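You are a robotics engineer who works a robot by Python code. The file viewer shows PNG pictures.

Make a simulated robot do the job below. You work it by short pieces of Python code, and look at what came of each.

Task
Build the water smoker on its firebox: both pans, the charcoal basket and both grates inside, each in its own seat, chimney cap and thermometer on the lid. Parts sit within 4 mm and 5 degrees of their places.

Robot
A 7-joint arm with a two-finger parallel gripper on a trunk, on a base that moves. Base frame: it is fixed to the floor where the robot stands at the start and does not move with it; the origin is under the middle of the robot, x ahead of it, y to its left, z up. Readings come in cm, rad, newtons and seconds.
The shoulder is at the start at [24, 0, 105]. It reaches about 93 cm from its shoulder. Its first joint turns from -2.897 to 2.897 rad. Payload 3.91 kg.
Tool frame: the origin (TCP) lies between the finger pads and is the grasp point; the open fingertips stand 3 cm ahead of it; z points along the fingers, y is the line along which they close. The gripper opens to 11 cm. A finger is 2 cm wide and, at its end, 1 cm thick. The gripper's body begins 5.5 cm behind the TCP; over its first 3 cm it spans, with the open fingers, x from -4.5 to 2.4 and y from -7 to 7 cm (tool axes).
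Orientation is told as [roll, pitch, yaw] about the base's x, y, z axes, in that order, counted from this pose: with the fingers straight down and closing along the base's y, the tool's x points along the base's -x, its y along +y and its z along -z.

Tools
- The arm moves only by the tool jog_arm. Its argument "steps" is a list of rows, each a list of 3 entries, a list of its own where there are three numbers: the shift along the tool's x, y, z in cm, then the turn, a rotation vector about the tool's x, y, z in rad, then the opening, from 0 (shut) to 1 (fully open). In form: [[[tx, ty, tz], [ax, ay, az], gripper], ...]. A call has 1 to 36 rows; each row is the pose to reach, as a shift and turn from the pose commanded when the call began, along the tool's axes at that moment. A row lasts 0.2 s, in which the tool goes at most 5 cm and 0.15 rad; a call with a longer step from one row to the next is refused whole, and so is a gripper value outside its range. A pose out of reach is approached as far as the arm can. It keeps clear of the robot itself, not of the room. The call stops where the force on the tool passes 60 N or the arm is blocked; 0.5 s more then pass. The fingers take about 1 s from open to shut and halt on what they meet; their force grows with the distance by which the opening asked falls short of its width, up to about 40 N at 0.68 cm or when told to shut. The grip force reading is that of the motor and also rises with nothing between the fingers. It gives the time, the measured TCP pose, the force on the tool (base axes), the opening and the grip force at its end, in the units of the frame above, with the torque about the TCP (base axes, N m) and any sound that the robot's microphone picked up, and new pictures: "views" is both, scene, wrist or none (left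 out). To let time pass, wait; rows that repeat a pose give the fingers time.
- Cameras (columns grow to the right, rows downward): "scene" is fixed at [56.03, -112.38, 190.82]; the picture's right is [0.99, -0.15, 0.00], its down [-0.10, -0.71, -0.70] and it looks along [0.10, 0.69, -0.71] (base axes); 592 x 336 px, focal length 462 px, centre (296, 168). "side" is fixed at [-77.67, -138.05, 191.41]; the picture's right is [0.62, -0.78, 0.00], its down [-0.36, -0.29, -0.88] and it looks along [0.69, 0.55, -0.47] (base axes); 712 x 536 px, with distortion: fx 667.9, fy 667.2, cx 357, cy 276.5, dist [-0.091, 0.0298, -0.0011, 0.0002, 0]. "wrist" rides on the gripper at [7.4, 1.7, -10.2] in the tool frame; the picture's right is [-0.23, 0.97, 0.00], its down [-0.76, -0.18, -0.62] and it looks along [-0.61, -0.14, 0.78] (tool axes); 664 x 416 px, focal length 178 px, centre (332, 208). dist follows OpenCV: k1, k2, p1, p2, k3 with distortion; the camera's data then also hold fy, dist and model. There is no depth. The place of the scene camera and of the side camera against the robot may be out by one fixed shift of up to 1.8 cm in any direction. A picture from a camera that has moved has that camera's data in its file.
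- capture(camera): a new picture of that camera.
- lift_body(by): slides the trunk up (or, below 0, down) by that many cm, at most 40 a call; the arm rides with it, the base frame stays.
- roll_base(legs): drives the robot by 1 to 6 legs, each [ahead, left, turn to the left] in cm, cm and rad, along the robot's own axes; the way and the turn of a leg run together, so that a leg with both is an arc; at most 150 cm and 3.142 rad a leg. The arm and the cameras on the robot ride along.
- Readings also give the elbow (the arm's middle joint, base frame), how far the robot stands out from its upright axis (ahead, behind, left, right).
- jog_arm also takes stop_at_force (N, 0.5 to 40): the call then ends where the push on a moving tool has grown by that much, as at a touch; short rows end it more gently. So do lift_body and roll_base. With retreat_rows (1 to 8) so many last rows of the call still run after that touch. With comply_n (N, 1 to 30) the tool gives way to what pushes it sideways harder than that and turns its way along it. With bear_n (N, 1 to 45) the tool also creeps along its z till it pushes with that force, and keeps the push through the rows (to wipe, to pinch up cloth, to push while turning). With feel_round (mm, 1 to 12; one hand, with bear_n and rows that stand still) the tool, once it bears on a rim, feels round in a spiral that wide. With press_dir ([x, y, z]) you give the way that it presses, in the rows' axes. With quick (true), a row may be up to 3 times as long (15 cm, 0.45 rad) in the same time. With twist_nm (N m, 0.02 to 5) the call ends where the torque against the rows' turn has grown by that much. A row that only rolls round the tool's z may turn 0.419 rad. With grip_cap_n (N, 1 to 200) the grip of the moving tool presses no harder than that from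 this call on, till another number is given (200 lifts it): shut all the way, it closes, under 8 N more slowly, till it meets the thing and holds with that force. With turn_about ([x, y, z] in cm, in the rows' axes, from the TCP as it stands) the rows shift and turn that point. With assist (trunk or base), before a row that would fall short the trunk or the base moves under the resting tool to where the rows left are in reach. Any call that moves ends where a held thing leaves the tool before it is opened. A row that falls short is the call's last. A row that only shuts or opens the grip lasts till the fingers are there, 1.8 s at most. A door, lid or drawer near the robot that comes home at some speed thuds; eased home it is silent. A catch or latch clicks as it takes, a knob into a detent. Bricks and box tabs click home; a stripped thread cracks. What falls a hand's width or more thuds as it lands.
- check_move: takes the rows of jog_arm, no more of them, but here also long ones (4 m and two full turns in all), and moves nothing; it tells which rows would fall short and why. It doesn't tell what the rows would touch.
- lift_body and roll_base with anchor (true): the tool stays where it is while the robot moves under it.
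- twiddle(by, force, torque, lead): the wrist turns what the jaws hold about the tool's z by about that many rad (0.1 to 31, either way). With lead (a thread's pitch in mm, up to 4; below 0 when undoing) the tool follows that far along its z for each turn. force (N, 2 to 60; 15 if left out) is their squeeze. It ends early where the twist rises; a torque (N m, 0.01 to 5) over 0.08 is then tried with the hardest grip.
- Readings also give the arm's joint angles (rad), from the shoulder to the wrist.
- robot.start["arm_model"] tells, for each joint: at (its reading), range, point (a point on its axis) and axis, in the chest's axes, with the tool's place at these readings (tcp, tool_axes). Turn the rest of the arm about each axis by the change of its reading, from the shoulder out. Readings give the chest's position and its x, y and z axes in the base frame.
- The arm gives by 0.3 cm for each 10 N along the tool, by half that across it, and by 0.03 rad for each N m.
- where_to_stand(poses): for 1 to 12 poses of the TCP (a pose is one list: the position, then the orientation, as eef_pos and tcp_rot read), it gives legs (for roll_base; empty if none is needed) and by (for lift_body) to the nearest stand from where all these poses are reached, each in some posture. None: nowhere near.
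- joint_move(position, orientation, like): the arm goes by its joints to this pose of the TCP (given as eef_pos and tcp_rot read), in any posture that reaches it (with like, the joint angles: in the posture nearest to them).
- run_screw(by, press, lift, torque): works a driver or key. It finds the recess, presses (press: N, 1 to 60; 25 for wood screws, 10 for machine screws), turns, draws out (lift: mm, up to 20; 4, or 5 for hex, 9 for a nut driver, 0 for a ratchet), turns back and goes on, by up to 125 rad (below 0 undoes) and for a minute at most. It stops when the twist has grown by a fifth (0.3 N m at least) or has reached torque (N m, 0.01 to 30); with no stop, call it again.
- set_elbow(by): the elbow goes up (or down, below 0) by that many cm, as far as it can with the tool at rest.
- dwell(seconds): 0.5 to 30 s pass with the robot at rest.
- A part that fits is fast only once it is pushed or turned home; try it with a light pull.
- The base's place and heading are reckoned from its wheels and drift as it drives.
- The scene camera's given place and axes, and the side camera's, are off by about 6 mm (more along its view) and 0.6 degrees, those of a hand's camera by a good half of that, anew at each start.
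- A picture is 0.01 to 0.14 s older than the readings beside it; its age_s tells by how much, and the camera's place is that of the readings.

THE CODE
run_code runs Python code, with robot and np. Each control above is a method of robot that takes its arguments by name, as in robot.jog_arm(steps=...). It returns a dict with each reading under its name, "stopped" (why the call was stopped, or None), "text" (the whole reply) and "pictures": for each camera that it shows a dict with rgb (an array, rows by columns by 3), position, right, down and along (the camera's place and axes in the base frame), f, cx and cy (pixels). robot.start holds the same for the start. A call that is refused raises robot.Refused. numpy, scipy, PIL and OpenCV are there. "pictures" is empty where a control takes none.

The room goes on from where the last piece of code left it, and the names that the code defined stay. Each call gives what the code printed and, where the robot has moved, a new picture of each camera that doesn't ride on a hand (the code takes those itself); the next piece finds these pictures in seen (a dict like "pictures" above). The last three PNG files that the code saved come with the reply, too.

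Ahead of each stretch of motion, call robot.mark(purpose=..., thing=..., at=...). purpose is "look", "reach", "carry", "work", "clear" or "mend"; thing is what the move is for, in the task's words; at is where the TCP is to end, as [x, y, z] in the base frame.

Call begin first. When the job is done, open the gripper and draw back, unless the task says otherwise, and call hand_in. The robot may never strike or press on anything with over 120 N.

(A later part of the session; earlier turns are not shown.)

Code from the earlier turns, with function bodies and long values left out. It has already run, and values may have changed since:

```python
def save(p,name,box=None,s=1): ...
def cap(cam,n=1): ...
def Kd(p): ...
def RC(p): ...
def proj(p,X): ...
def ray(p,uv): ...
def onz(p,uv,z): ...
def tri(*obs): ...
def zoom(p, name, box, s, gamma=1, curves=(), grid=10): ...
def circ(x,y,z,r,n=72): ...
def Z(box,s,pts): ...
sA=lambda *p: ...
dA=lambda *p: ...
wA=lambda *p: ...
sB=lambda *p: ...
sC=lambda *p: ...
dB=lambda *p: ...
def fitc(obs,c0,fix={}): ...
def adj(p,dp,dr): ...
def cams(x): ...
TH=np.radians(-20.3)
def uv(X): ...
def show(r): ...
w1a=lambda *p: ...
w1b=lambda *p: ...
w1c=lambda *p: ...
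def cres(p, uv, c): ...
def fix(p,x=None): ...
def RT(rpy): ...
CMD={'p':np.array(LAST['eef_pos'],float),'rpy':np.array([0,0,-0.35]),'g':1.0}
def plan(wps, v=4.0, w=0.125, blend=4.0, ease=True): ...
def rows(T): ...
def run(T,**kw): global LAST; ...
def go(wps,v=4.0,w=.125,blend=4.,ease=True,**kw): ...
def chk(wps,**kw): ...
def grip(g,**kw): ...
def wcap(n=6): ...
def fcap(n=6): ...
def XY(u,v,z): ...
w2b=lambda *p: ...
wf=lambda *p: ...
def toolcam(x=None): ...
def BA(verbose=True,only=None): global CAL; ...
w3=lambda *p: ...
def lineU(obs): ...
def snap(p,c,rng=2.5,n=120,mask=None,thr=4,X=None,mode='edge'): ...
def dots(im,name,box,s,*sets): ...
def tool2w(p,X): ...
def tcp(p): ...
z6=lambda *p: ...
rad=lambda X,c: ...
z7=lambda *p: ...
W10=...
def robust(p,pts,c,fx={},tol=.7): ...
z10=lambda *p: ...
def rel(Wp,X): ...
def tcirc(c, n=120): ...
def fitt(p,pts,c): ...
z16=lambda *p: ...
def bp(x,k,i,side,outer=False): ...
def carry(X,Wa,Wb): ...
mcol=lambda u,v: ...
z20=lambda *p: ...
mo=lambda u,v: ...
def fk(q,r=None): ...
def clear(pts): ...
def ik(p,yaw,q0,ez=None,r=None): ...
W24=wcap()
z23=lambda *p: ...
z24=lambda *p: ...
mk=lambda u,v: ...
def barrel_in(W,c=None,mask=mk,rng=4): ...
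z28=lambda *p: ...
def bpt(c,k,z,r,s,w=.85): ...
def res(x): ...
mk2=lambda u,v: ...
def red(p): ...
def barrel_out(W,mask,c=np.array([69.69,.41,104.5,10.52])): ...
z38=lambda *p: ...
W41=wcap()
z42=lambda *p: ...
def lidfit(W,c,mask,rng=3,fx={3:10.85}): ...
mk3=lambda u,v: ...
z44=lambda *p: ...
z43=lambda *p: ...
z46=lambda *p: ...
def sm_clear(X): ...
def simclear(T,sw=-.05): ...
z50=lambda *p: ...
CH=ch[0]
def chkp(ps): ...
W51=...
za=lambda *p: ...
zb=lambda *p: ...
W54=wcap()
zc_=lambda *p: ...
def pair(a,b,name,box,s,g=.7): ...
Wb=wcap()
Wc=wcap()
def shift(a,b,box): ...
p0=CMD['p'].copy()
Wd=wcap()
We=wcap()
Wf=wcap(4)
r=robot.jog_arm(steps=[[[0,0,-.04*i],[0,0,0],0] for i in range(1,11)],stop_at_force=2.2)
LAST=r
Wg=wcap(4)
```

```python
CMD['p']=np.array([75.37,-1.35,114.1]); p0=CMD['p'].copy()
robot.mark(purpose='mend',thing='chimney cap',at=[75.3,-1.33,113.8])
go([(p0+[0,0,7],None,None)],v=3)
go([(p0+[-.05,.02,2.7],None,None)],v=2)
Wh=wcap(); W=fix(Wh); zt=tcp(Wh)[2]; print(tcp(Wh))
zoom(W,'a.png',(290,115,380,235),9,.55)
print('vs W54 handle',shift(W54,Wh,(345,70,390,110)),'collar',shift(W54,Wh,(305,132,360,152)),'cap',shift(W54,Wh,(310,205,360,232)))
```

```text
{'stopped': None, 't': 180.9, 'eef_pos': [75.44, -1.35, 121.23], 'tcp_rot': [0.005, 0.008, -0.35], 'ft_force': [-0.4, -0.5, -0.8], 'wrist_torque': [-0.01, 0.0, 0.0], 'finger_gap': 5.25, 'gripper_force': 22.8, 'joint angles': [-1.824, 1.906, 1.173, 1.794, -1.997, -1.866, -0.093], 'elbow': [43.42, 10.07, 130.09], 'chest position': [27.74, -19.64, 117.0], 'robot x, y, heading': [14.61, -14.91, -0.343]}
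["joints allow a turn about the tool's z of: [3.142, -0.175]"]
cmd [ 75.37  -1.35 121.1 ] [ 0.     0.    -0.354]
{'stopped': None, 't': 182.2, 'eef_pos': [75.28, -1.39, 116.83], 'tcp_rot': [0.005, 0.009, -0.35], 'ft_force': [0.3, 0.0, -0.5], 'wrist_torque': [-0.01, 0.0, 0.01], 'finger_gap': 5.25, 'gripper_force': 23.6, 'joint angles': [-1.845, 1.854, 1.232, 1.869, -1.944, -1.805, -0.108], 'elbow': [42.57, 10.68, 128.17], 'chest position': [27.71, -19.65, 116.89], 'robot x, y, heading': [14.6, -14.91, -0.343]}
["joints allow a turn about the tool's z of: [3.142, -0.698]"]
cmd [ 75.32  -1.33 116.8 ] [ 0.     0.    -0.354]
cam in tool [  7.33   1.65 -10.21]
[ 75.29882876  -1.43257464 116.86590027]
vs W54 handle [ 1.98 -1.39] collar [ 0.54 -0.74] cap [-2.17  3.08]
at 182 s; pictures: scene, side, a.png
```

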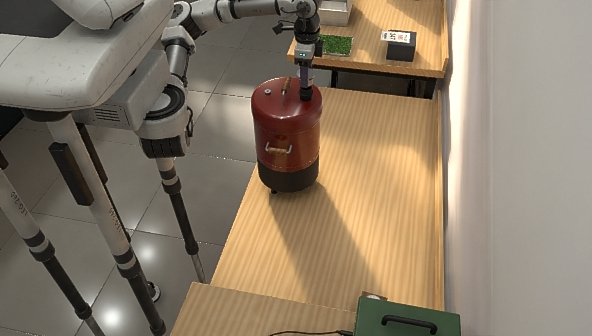

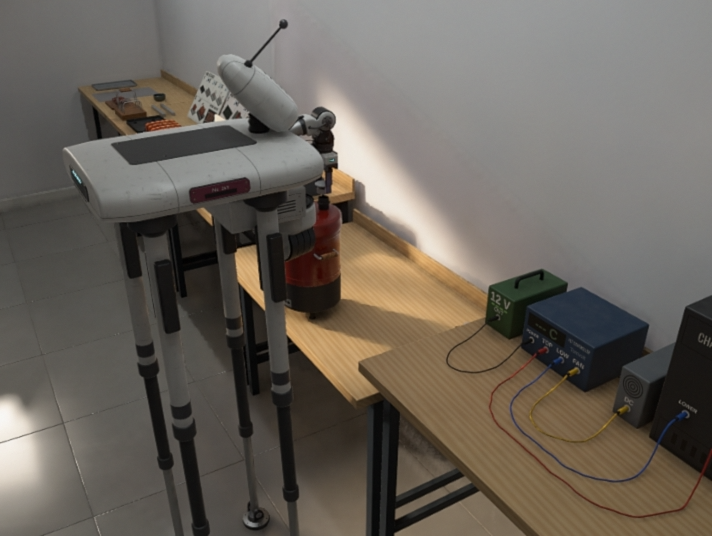

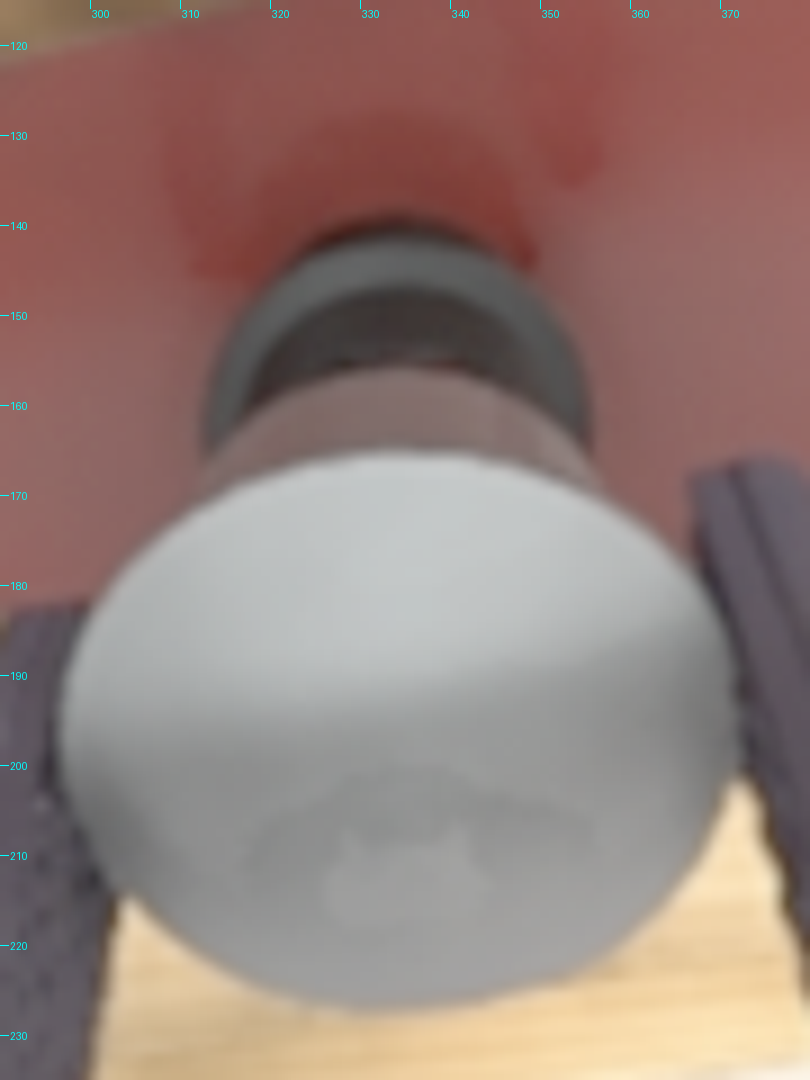

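```python
a=fitc([(W,za((203,440),(215,350),(260,285),(325,246),(397,232),(470,247),(535,290),(578,355),(592,430)))],[75.2,-1.2,110.3,2.14],fix={2:110.3}); print('collar',a)
b=fitc([(W,za((198,485),(245,425),(310,385),(400,366),(490,382),(555,425),(602,490)))],[75.2,-1.3,zt-3.38,2.1],fix={2:zt-3.38,3:2.1}); print('sleeve',b)
d=np.clip(a[0][:2]-b[0][:2],-.15,.15); print(d)
xy=CMD['p'][:2]+d*.8
go([([*xy,116.2],None,None),([*xy,114.05],None,None)],v=.4,blend=.2,stop_at_force=4)
if LAST['eef_pos'][2]<114.4:
    robot.mark(purpose='work',thing='chimney cap',at=[75.3,-1.33,113.7])
    r=robot.jog_arm(steps=[[[0,0,0],[0,0,0],0]]*10,bear_n=10); LAST=r; show(r)
Wi=wcap(); pair(Wf,Wi,'a.png',(250,60,410,235),4); print('handle',shift(Wf,Wi,(350,65,405,120)),'cap',shift(Wf,Wi,(310,205,360,232)))
```

```text
collar (array([ 75.16,  -1.32, 110.3 ,   2.16]), 0.13)
sleeve (array([ 75.25,  -1.38, 113.49,   2.1 ]), 0.12)
[-0.09  0.06]
{'stopped': None, 't': 184.5, 'eef_pos': [75.17, -1.23, 114.03], 'tcp_rot': [0.004, 0.009, -0.347], 'ft_force': [0.7, -0.1, -0.9], 'wrist_torque': [0.02, 0.01, -0.02], 'finger_gap': 5.25, 'gripper_force': 23.4, 'joint angles': [-1.852, 1.81, 1.267, 1.911, -1.897, -1.775, -0.12], 'elbow': [42.5, 11.49, 126.51], 'chest position': [27.71, -19.66, 116.89], 'robot x, y, heading': [14.6, -14.91, -0.343]}
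["joints allow a turn about the tool's z of: [3.142, -1.047]"]
cmd [ 75.25  -1.28 114.05] [ 0.     0.    -0.354]
{'stopped': None, 't': 186.7, 'eef_pos': [75.36, -1.21, 113.77], 'tcp_rot': [0.008, 0.004, -0.348], 'ft_force': [4.2, 0.6, 9.0], 'wrist_torque': [-0.04, 0.0, -0.06], 'finger_gap': 5.25, 'gripper_force': 23.9, 'joint angles': [-1.852, 1.801, 1.272, 1.916, -1.888, -1.77, -0.122], 'elbow': [42.86, 11.47, 125.93], 'chest position': [27.69, -19.67, 116.9], 'robot x, y, heading': [14.61, -14.91, -0.343]}
['mean force: [2.62, -0.09, 7.85]', "joints allow a turn about the tool's z of: [3.142, -1.222]", 'heard: snap']
cam in tool [ 7.35  1.57 -9.99]
handle [-0.12  0.41] cap [0.04 0.02]
at 187 s; pictures: scene, side, a.png
```

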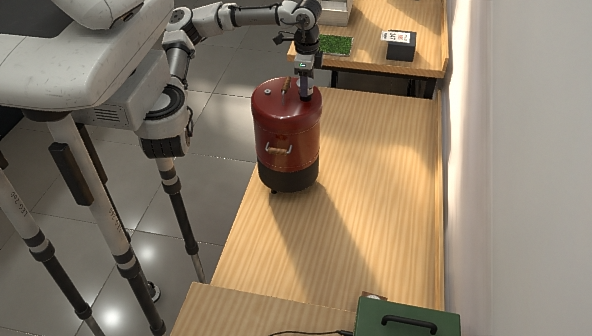

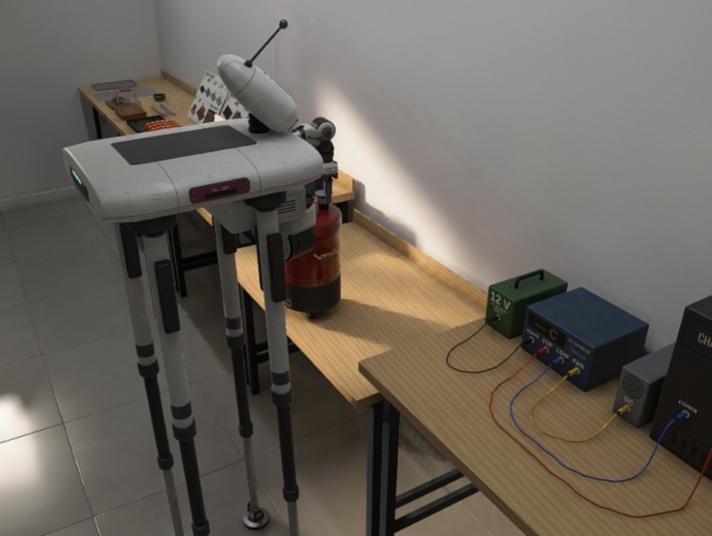

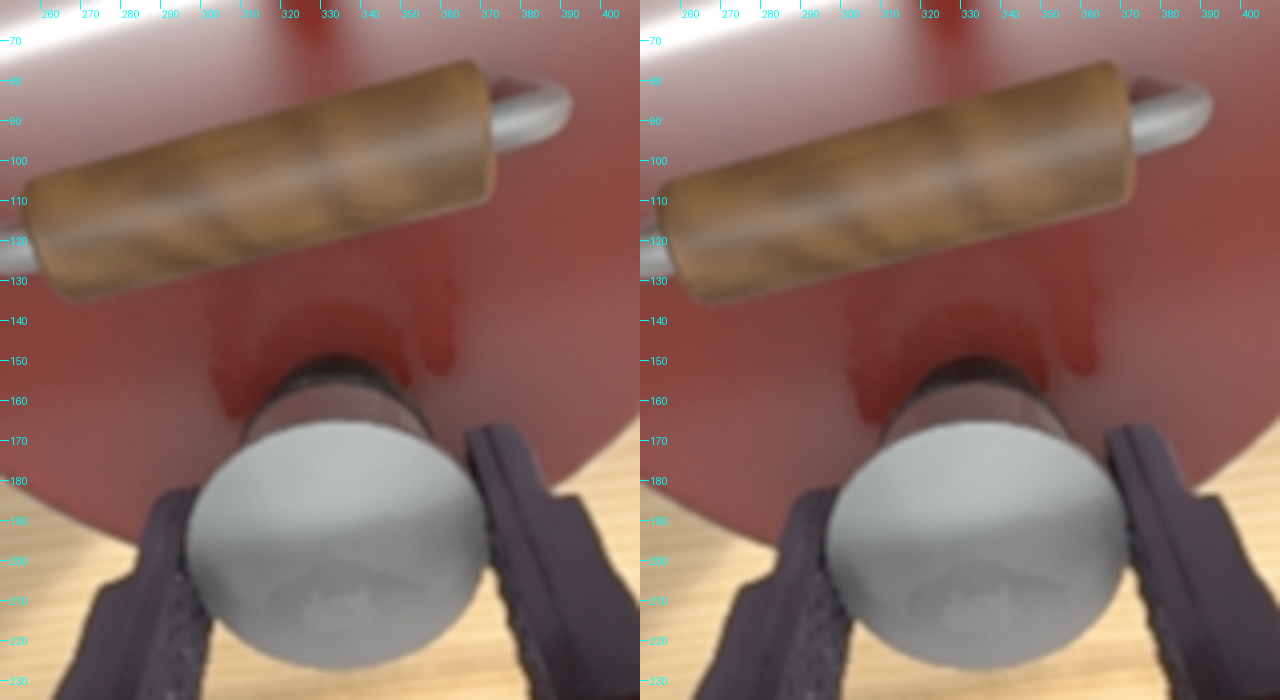

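```python
CMD['p']=np.array([75.25,-1.28,113.45])
robot.mark(purpose='clear',thing='chimney cap',at=[75.3,-1.3,120.])
run(np.array([np.r_[CMD['p']+[0,0,.12],CMD['rpy'],0],np.r_[CMD['p']+[0,0,.12],CMD['rpy'],.66]]))
CMD['p']=(np.array(LAST['eef_pos'])+tcp(wcap(1)))/2
go([([*CMD['p'][:2],120],None,None)],v=3.5)
W58=wcap(); W=fix(W58); zoom(W,'a.png',(200,0,450,250),4.5,.7)
e,hh=robust(W,snap(W,[75.3,-1.3,113.5,2.72],rng=4,n=48,mode='warm'),[75.3,-1.3,113.4,2.72],{3:2.71}); print('hat',hh)
PORT=np.array([64.48,2.64,108.75])
for z in(120,118,116):
    for y in(TH,TH+.4,TH-.5): 
        print(z,round(y,2),end=' '); chkp([([*CH[:2],120],y),([*PORT[:2],z],y),([*PORT[:2],111],y)])
# thermometer geometry
q=fix(W51); o=[(q,wf((297,273))[0]),(fix(W24),z24((708,936))[0]-[0,0])]
print('blk bottom',onz(q,wf((297,273),(160,83)),72.4).round(2),onz(fix(W10),wf((1160,313),(1238,174)),72.4).round(2))
def vert(p,a,b,z0=72.4):
    X=onz(p,a,z0)[0]; zs=np.arange(73,80,.02); return zs[np.argmin([np.linalg.norm(proj(p,[X[0],X[1],z])[0]-b) for z in zs])].round(2)
print('blk top',vert(q,wf((297,273)),wf((203,301))[0]),vert(fix(W10),wf((1160,313)),wf((1232,345))[0]),vert(fix(W24),z24((708,936)),z24((858,1003))[0]))
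zoom(W51,'b.png',(0,20,150,160),7,.8); zoom(W10,'c.png',(515,60,664,170),7,.8)
```

```text
{'stopped': None, 't': 187.6, 'eef_pos': [75.17, -1.25, 113.45], 'tcp_rot': [0.008, 0.004, -0.348], 'ft_force': [-0.1, -0.4, 0.2], 'wrist_torque': [0.02, 0.0, -0.01], 'finger_gap': 7.24, 'gripper_force': 0.2, 'joint angles': [-1.855, 1.798, 1.274, 1.923, -1.885, -1.766, -0.124], 'elbow': [42.19, 11.4, 126.08], 'chest position': [27.71, -19.66, 116.88], 'robot x, y, heading': [14.6, -14.91, -0.343]}
["joints allow a turn about the tool's z of: [3.142, -1.222]"]
cmd [ 75.25  -1.28 113.57] [ 0.     0.    -0.354]
cam in tool [  7.23   1.57 -10.05]
{'stopped': None, 't': 188.8, 'eef_pos': [75.17, -1.42, 119.91], 'tcp_rot': [0.008, 0.004, -0.348], 'ft_force': [-0.3, -0.3, -0.8], 'wrist_torque': [-0.02, 0.0, 0.0], 'finger_gap': 7.24, 'gripper_force': 0.1, 'joint angles': [-1.834, 1.883, 1.18, 1.824, -1.981, -1.854, -0.099], 'elbow': [43.04, 10.47, 129.4], 'chest position': [27.74, -19.65, 116.92], 'robot x, y, heading': [14.61, -14.91, -0.343]}
["joints allow a turn about the tool's z of: [3.142, -0.524]"]
cmd [ 75.21  -1.32 120.  ] [ 0.     0.    -0.354]
cam in tool [  7.38   1.62 -10.16]
hat (array([ 75.12,  -1.32, 113.36,   2.71]), 0.25)
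120 -0.35 would fall short: row 2, 3 (row 2: the arm would meet the robot's body; short by 1.7 cm and 0.0 rad; another posture of the arm reaches the last pose; with assist the robot looks for a place from which the rows are in reach)
120 0.05 would fall short: row 2, 3 (row 2: the arm would meet the robot's body; short by 1.6 cm and 0.0 rad; another posture of the arm reaches the last pose; with assist the robot looks for a place from which the rows are in reach)
120 -0.85 would fall short: row 2, 3 (row 2: the arm would meet the robot's body; short by 3.0 cm and 0.0 rad; another posture of the arm reaches the last pose; with assist the robot looks for a place from which the rows are in reach)
118 -0.35 would fall short: row 2, 3 (row 2: the arm would meet the robot's body; short by 1.7 cm and 0.0 rad; another posture of the arm reaches the last pose; with assist the robot looks for a place from which the rows are in reach)
118 0.05 would fall short: row 2, 3 (row 2: the arm would meet the robot's body; short by 1.9 cm and 0.0 rad; another posture of the arm reaches the last pose; with assist the robot looks for a place from which the rows are in reach)
118 -0.85 would fall short: row 2, 3 (row 2: the arm would meet the robot's body; short by 2.8 cm and 0.0 rad; another posture of the arm reaches the last pose; with assist the robot looks for a place from which the rows are in reach)
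116 -0.35 would fall short: row 2, 3 (row 2: the arm would meet the robot's body; short by 1.9 cm and 0.0 rad; another posture of the arm reaches the last pose; with assist the robot looks for a place from which the rows are in reach)
116 0.05 would fall short: row 2, 3 (row 2: the arm would meet the robot's body; short by 2.8 cm and 0.0 rad; another posture of the arm reaches the last pose; with assist the robot looks for a place from which the rows are in reach)
116 -0.85 would fall short: row 2, 3 (row 2: the arm would meet the robot's body; short by 3.2 cm and 0.0 rad; another posture of the arm reaches the last pose; with assist the robot looks for a place from which the rows are in reach)
blk bottom [[ 89.67 -52.09  72.4 ]
 [ 83.66 -48.96  72.4 ]] [[ 80.31 -55.45  72.4 ]
 [ 83.35 -49.46  72.4 ]]
blk top 76.76 76.72 76.72
at 189 s; pictures: scene, side, a.png, b.png, c.png
```

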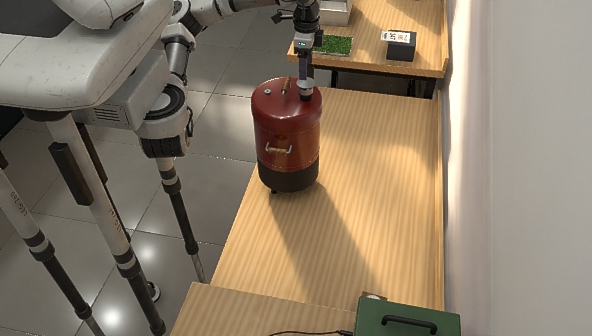

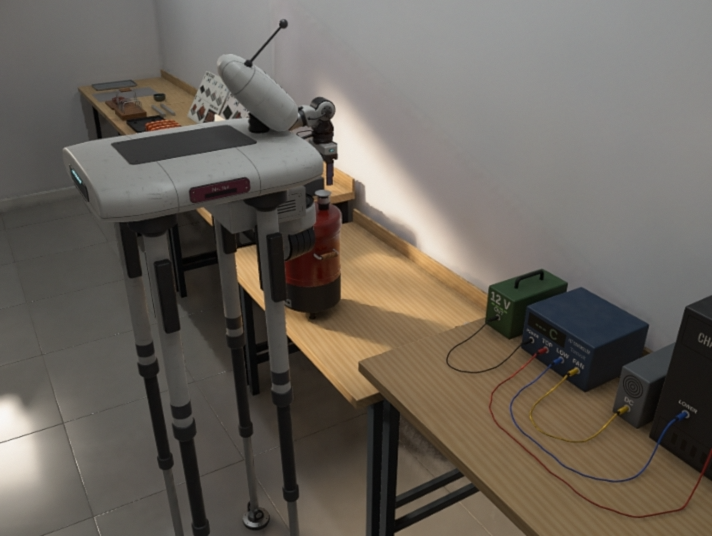

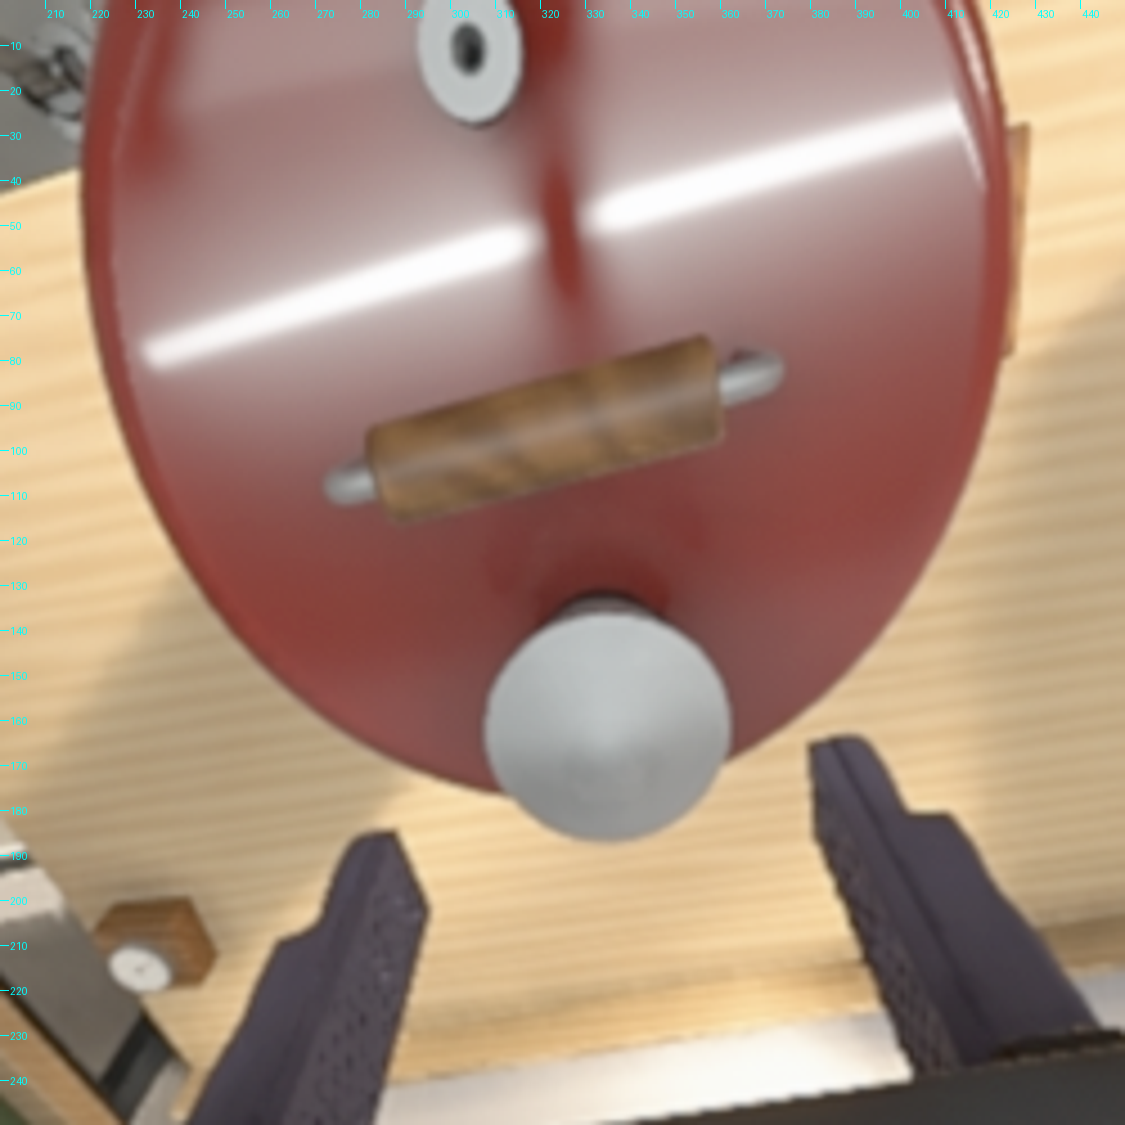

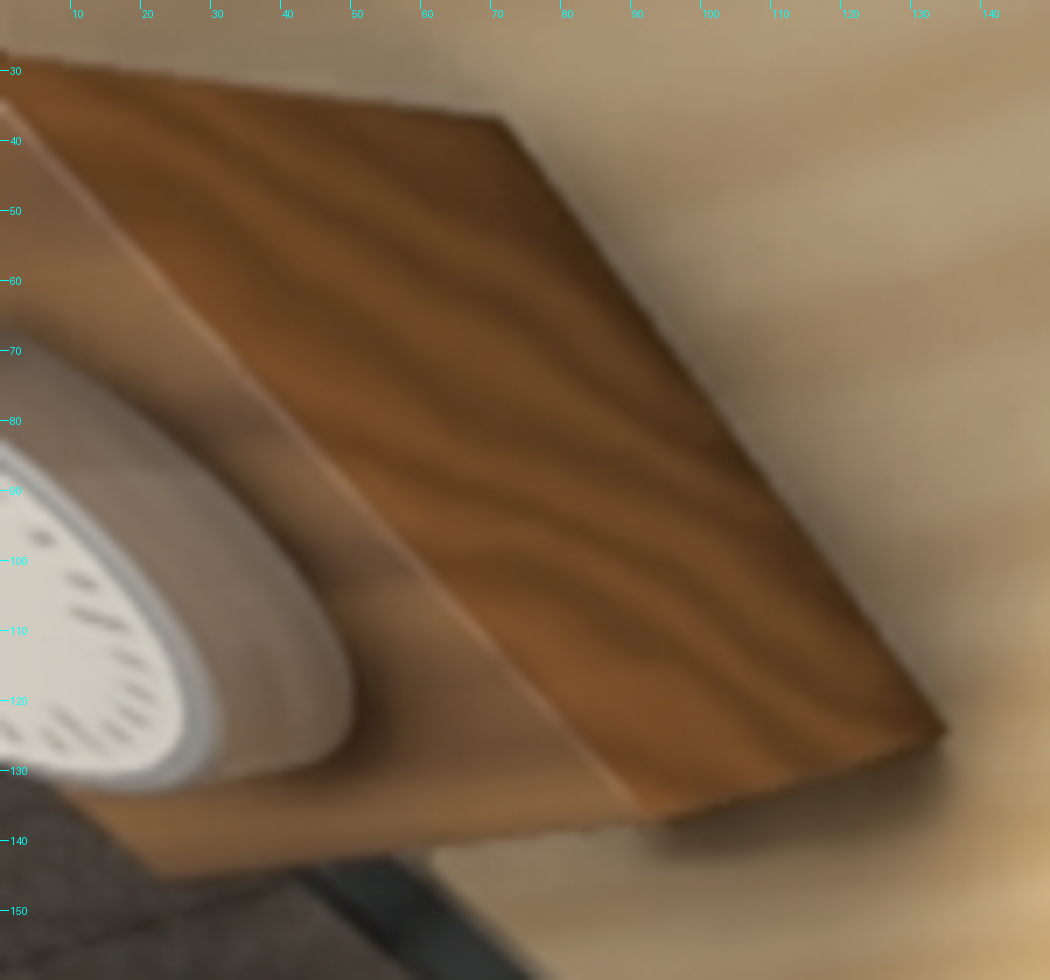

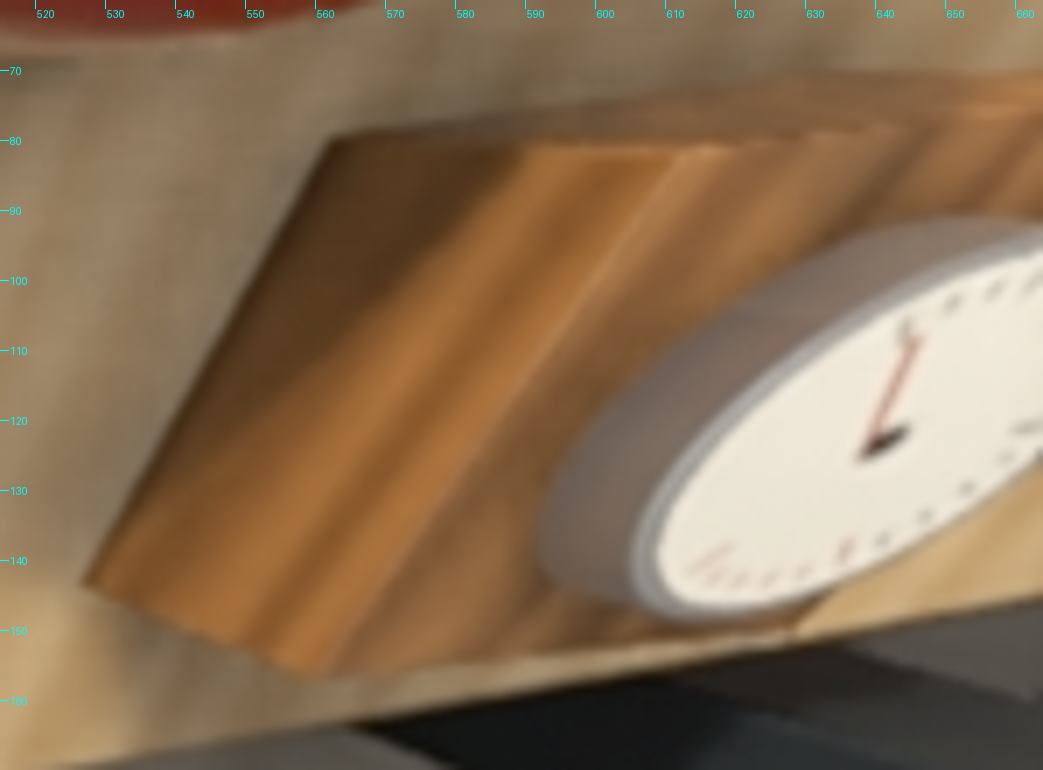

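```python
print('right edge',uv(onz(fix(W41),wf((580,303),(1000,208),(1380,122)),86.7)))
zt_=lambda *p:Z((515,60),7,p); zs_=lambda *p:Z((0,20),7,p)
top=fitc([(fix(W10),zt_((630,570),(660,485),(760,375),(880,280),(1020,222),(690,622))),(fix(W24),z24((590,1165),(620,1115),(700,1073),(770,1067),(803,1102),(770,1160),(700,1197))),(fix(W41),wf((1057,72),(1075,30),(1110,8),(1130,32),(1110,78),(1078,98)))],[84.9,-54,78.1,2.5]); print('top',top)
print('bottom',fitc([(fix(W10),zt_((537,535),(570,440),(680,335),(800,255),(950,213)))],top[0],fix={0:top[0][0],1:top[0][1]}))
TP=np.array([84.95,-53.6,0])
robot.mark(purpose='reach',thing='thermometer',at=[84.95,-53.6,79.7])
h0=LAST['robot x, y, heading'][2]
r=robot.roll_base(legs=[[-8,-1.5,0]]); show(r); LAST=r
CMD['p']=np.array(r['eef_pos']); CMD['rpy'][2]+=r['robot x, y, heading'][2]-h0
W59=wcap(); zoom(fix(W59),'a.png',(200,0,450,250),4.5,.7,curves=[circ(*PORT,1,12)])
wp=[(XY(30,-37,118),TH,.62),(TP+[0,0,100],TH,.62),(TP+[0,0,85],TH,.62)]
print(simclear(plan(wp+[(TP+[0,0,79.7],None,None)],blend=[8,5,1])))
chk(wp+[(TP+[0,0,79.5],None,None),(TP+[0,0,100],None,None),(XY(30,-37,120),None,None),(XY(-6,-12,120),None,None),(PORT+[0,0,10],None,None),(PORT+[0,0,2],None,None)],blend=3)
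```

```text
right edge [[-13.1 -52.6  86.7]
 [ 22.7 -52.8  86.7]
 [ 47.9 -52.9  86.7]]
top (array([ 84.69, -53.68,  78.5 ,   2.57]), 0.79)
bottom (array([ 84.69, -53.68,  77.02,   2.19]), 1.01)
{'stopped': None, 't': 190.4, 'eef_pos': [67.27, -0.09, 119.98], 'tcp_rot': [0.008, 0.004, -0.348], 'ft_force': [-0.1, -0.3, 0.0], 'wrist_torque': [0.02, 0.05, 0.01], 'finger_gap': 7.24, 'gripper_force': 0.0, 'joint angles': [-1.836, 1.881, 1.182, 1.824, -1.979, -1.854, -0.098], 'elbow': [34.99, 11.76, 129.22], 'chest position': [19.79, -18.36, 116.94], 'robot x, y, heading': [6.76, -13.96, -0.339]}
cam in tool [  7.25   1.62 -10.26]
[22.3, 21.6, 20.5, 19.3, 18.1, 16.8, 15.5, 14.3, 13.6, 13.5, 13.8, 14.6, 15.5, 15.9, 15.6, 15.4, 15.6, 15.8, 15.2, 14.5, 14.3, 14.6, 15.0, 14.8]
50 every row is in reach
at 190 s; pictures: scene, side, a.png
```

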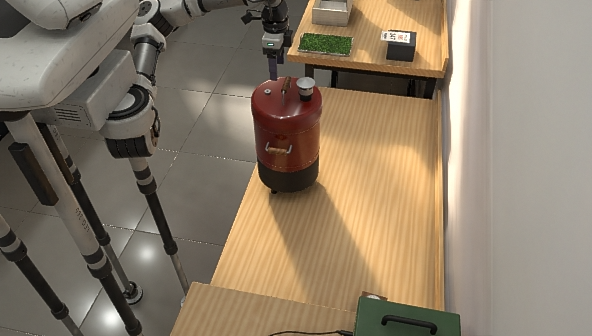

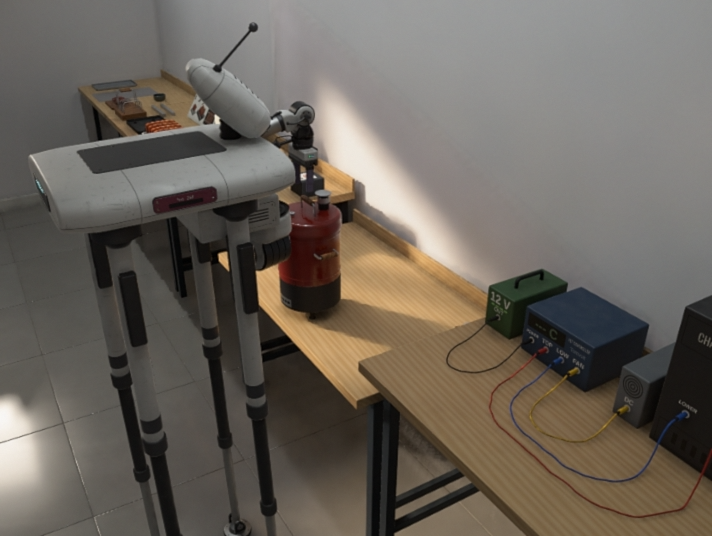

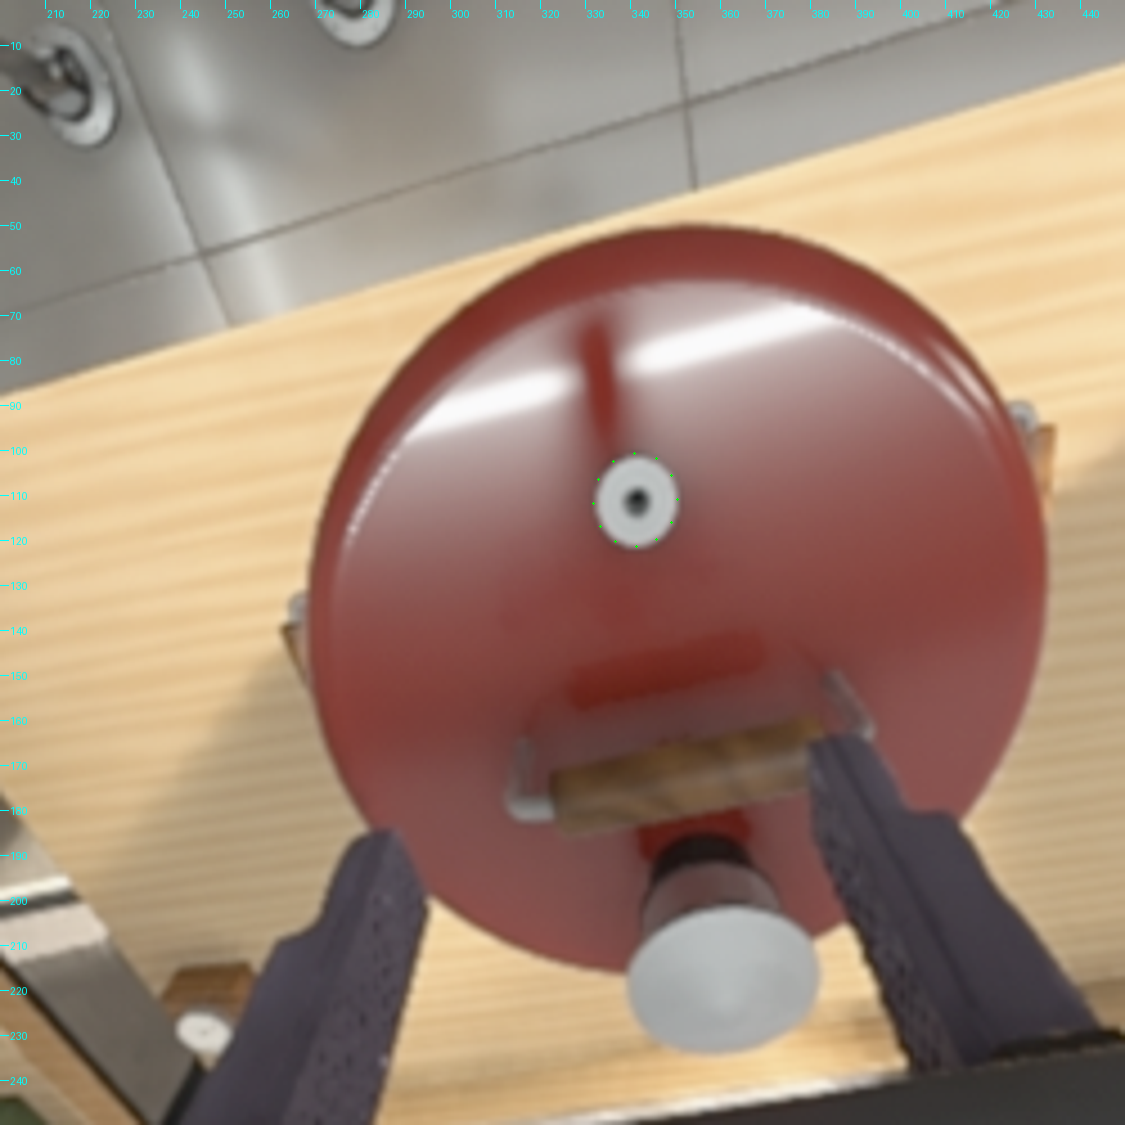

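```python
import inspect
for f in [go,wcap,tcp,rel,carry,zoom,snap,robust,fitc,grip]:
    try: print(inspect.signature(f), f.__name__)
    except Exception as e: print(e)
print(CMD, wp)
robot.mark(purpose='reach',thing='thermometer',at=[float(TP[0]),float(TP[1]),79.7])
r=go(wp,blend=[8,5])
W1=wcap()
zoom(W1,'w1.png',(0,0,664,416),2)
```

```text
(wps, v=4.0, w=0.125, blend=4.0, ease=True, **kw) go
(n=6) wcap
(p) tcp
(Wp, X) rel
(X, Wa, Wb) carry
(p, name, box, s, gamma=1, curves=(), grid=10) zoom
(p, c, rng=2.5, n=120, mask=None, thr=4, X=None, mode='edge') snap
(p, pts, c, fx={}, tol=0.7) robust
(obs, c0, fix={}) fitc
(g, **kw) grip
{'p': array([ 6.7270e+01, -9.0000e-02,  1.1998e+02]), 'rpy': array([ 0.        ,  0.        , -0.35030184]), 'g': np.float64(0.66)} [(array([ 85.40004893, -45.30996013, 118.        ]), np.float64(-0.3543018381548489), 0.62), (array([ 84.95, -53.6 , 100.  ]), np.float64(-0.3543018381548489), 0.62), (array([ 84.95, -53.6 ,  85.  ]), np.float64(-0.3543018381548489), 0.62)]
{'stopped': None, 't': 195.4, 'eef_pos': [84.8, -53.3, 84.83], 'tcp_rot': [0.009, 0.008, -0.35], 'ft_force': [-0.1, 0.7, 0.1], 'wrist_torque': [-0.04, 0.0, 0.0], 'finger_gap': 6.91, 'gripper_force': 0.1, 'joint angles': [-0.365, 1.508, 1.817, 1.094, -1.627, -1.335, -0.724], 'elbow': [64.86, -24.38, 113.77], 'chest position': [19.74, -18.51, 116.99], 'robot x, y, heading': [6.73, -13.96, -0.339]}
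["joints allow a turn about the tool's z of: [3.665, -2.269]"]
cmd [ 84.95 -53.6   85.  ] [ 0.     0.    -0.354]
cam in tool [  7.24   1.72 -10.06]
at 195 s; pictures: scene, side, w1.png
```

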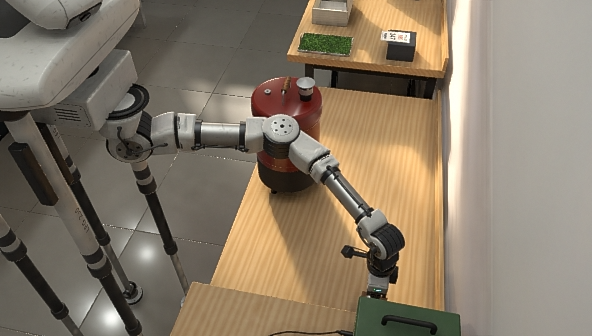

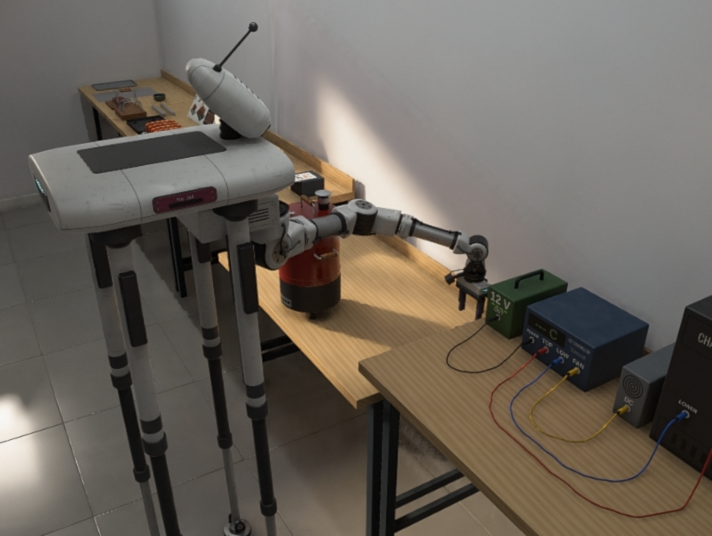

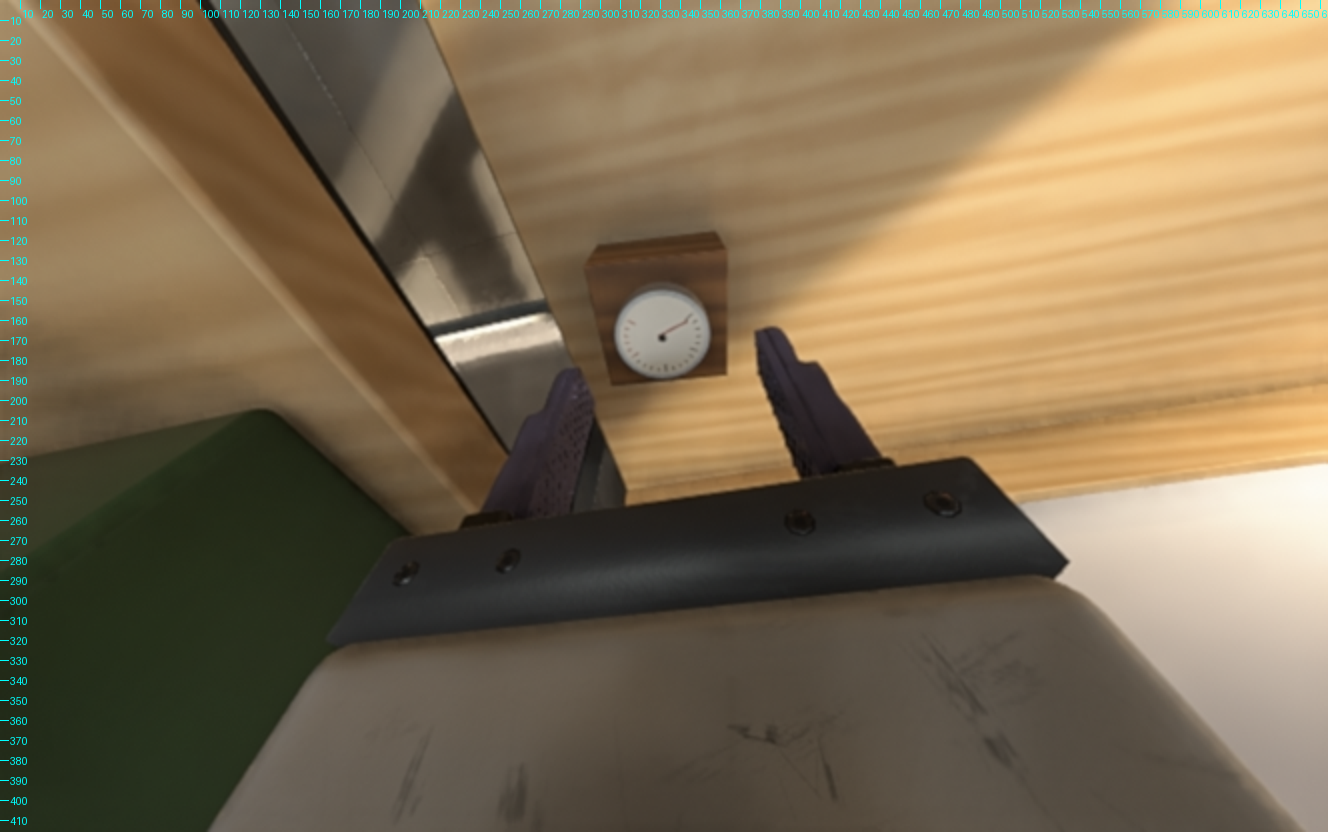

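```python
zoom(W1,'w1z.png',(280,105,400,205),9,curves=[circ(TP[0],TP[1],78.4,2.5,60)])
print(tcp(W1))
for z in [78.0,78.2,78.4,78.6]: print(z,onz(W1,(330.7,168.4),z))
```

```text
[ 84.92236488 -53.29781151  84.71673862]
78.0 [[ 85.34601401 -53.74632005  78.        ]]
78.2 [[ 85.26681573 -53.69400495  78.2       ]]
78.4 [[ 85.18761746 -53.64168986  78.4       ]]
78.6 [[ 85.10841918 -53.58937476  78.6       ]]
at 195 s; pictures: w1z.png
```

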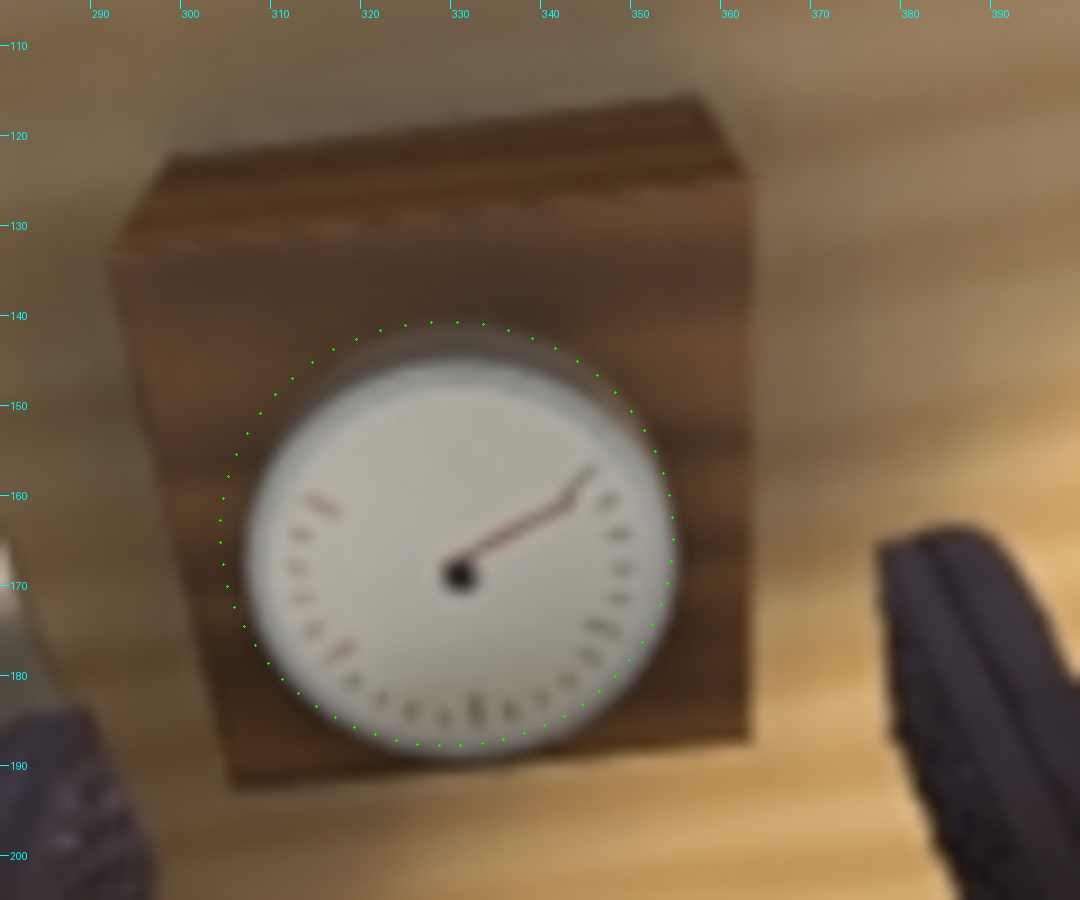

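```python
cs=Z((280,105),9,[(105,255),(752,177),(752,741),(230,792)])
cb=Z((280,105),9,[(172,158),(700,94)])
for z in [76.5,76.73,77.0]:
    P=onz(W1,cs,z); print(z,np.round(P[:,:2],2).tolist(),np.round(P.mean(0),2),np.round(np.linalg.norm(P-np.roll(P,1,0),axis=1),2))
print(np.round(onz(W1,cb,72.38),2))
for z in [78.0,78.2,78.4]:
    c=[85.2,-53.65,z,2.35]
    pts=snap(W1,c,3,120,mode='down'); pts,res=robust(W1,pts,c,{2:z}); print(res,len(pts))
# neighbour table edge
for z in (83,86.7):
    print(z,[np.round(uv(x),2) for x in onz(W1,np.array([(100,2),(253,222)]),z)],[np.round(uv(x),2) for x in onz(W1,np.array([(25,18),(235,252)]),z)])
print(uv(tcp(W1)))
```

```text
76.5 [[80.69, -55.29], [83.89, -48.98], [90.18, -52.19], [86.96, -58.53]] [ 85.43 -53.75  76.5 ] [7.06 7.08 7.07 7.11]
76.73 [[80.66, -55.22], [83.82, -48.98], [90.04, -52.16], [86.86, -58.42]] [ 85.35 -53.69  76.73] [6.97 6.99 6.98 7.02]
77.0 [[80.63, -55.13], [83.74, -48.99], [89.87, -52.12], [86.74, -58.28]] [ 85.25 -53.63  77.  ] [6.87 6.88 6.88 6.92]
[[ 80.71 -55.1   72.38]
 [ 83.82 -49.01  72.38]]
(array([ 85.43, -53.72,  78.  ,   2.43]), 0.13) 119
(array([ 85.35, -53.68,  78.2 ,   2.41]), 0.14) 118
(array([ 85.27, -53.62,  78.4 ,   2.38]), 0.14) 120
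83 [array([ 20.4, -52.6,  83. ]), array([ 34.1, -52.4,  83. ])] [array([ 20.1, -56.4,  83. ]), array([ 37.5, -56.3,  83. ])]
86.7 [array([ 21.9, -49.6,  86.7]), array([ 31.3, -49.5,  86.7])] [array([ 21.6, -52.3,  86.7]), array([ 33.6, -52.2,  86.7])]
[ 32.3 -44.7  84.7]
at 195 s; pictures: none, as the robot has not moved
```

```python
TP=np.array([85.35,-53.68,0])
tg=rel(W1,TP+[0,0,79.7]); print(tg)
robot.mark(purpose='reach',thing='thermometer',at=[float(x) for x in tg])
r=go([(tg+[0,0,3],TH,.56),(tg,TH,.56)],v=1.5,blend=1.5,stop_at_force=6)
W2=wcap(); print(tcp(W2))
zoom(W2,'w2.png',(200,90,460,290),5,curves=[circ(TP[0],TP[1],78.2,2.4,60)])
c=[TP[0],TP[1],78.2,2.4]
pts=snap(W2,c,4,120,mode='down'); pts,res=robust(W2,pts,c,{3:2.4}); print(res,len(pts), res[0][:3]-tcp(W2))
```

```text
[ 85.37763512 -53.98218849  79.98326138]
{'stopped': None, 't': 197.9, 'eef_pos': [85.31, -53.77, 79.8], 'tcp_rot': [0.009, 0.01, -0.359], 'ft_force': [-0.4, -0.6, -0.3], 'wrist_torque': [0.02, 0.01, 0.0], 'finger_gap': 6.15, 'gripper_force': 0.0, 'joint angles': [-0.311, 1.419, 1.824, 0.977, -1.583, -1.29, -0.668], 'elbow': [64.35, -26.17, 110.59], 'chest position': [19.74, -18.51, 116.99], 'robot x, y, heading': [6.73, -13.96, -0.339]}
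["joints allow a turn about the tool's z of: [3.665, -2.269]"]
cmd [ 85.38 -53.98  79.98] [ 0.     0.    -0.354]
cam in tool [  7.33   1.61 -10.17]
[ 85.31702612 -53.84707772  79.80220254]
(array([ 85.26, -53.66,  78.28,   2.4 ]), 0.19) 103 [-0.05702612  0.18707772 -1.52220254]
at 198 s; pictures: scene, side, w2.png
```

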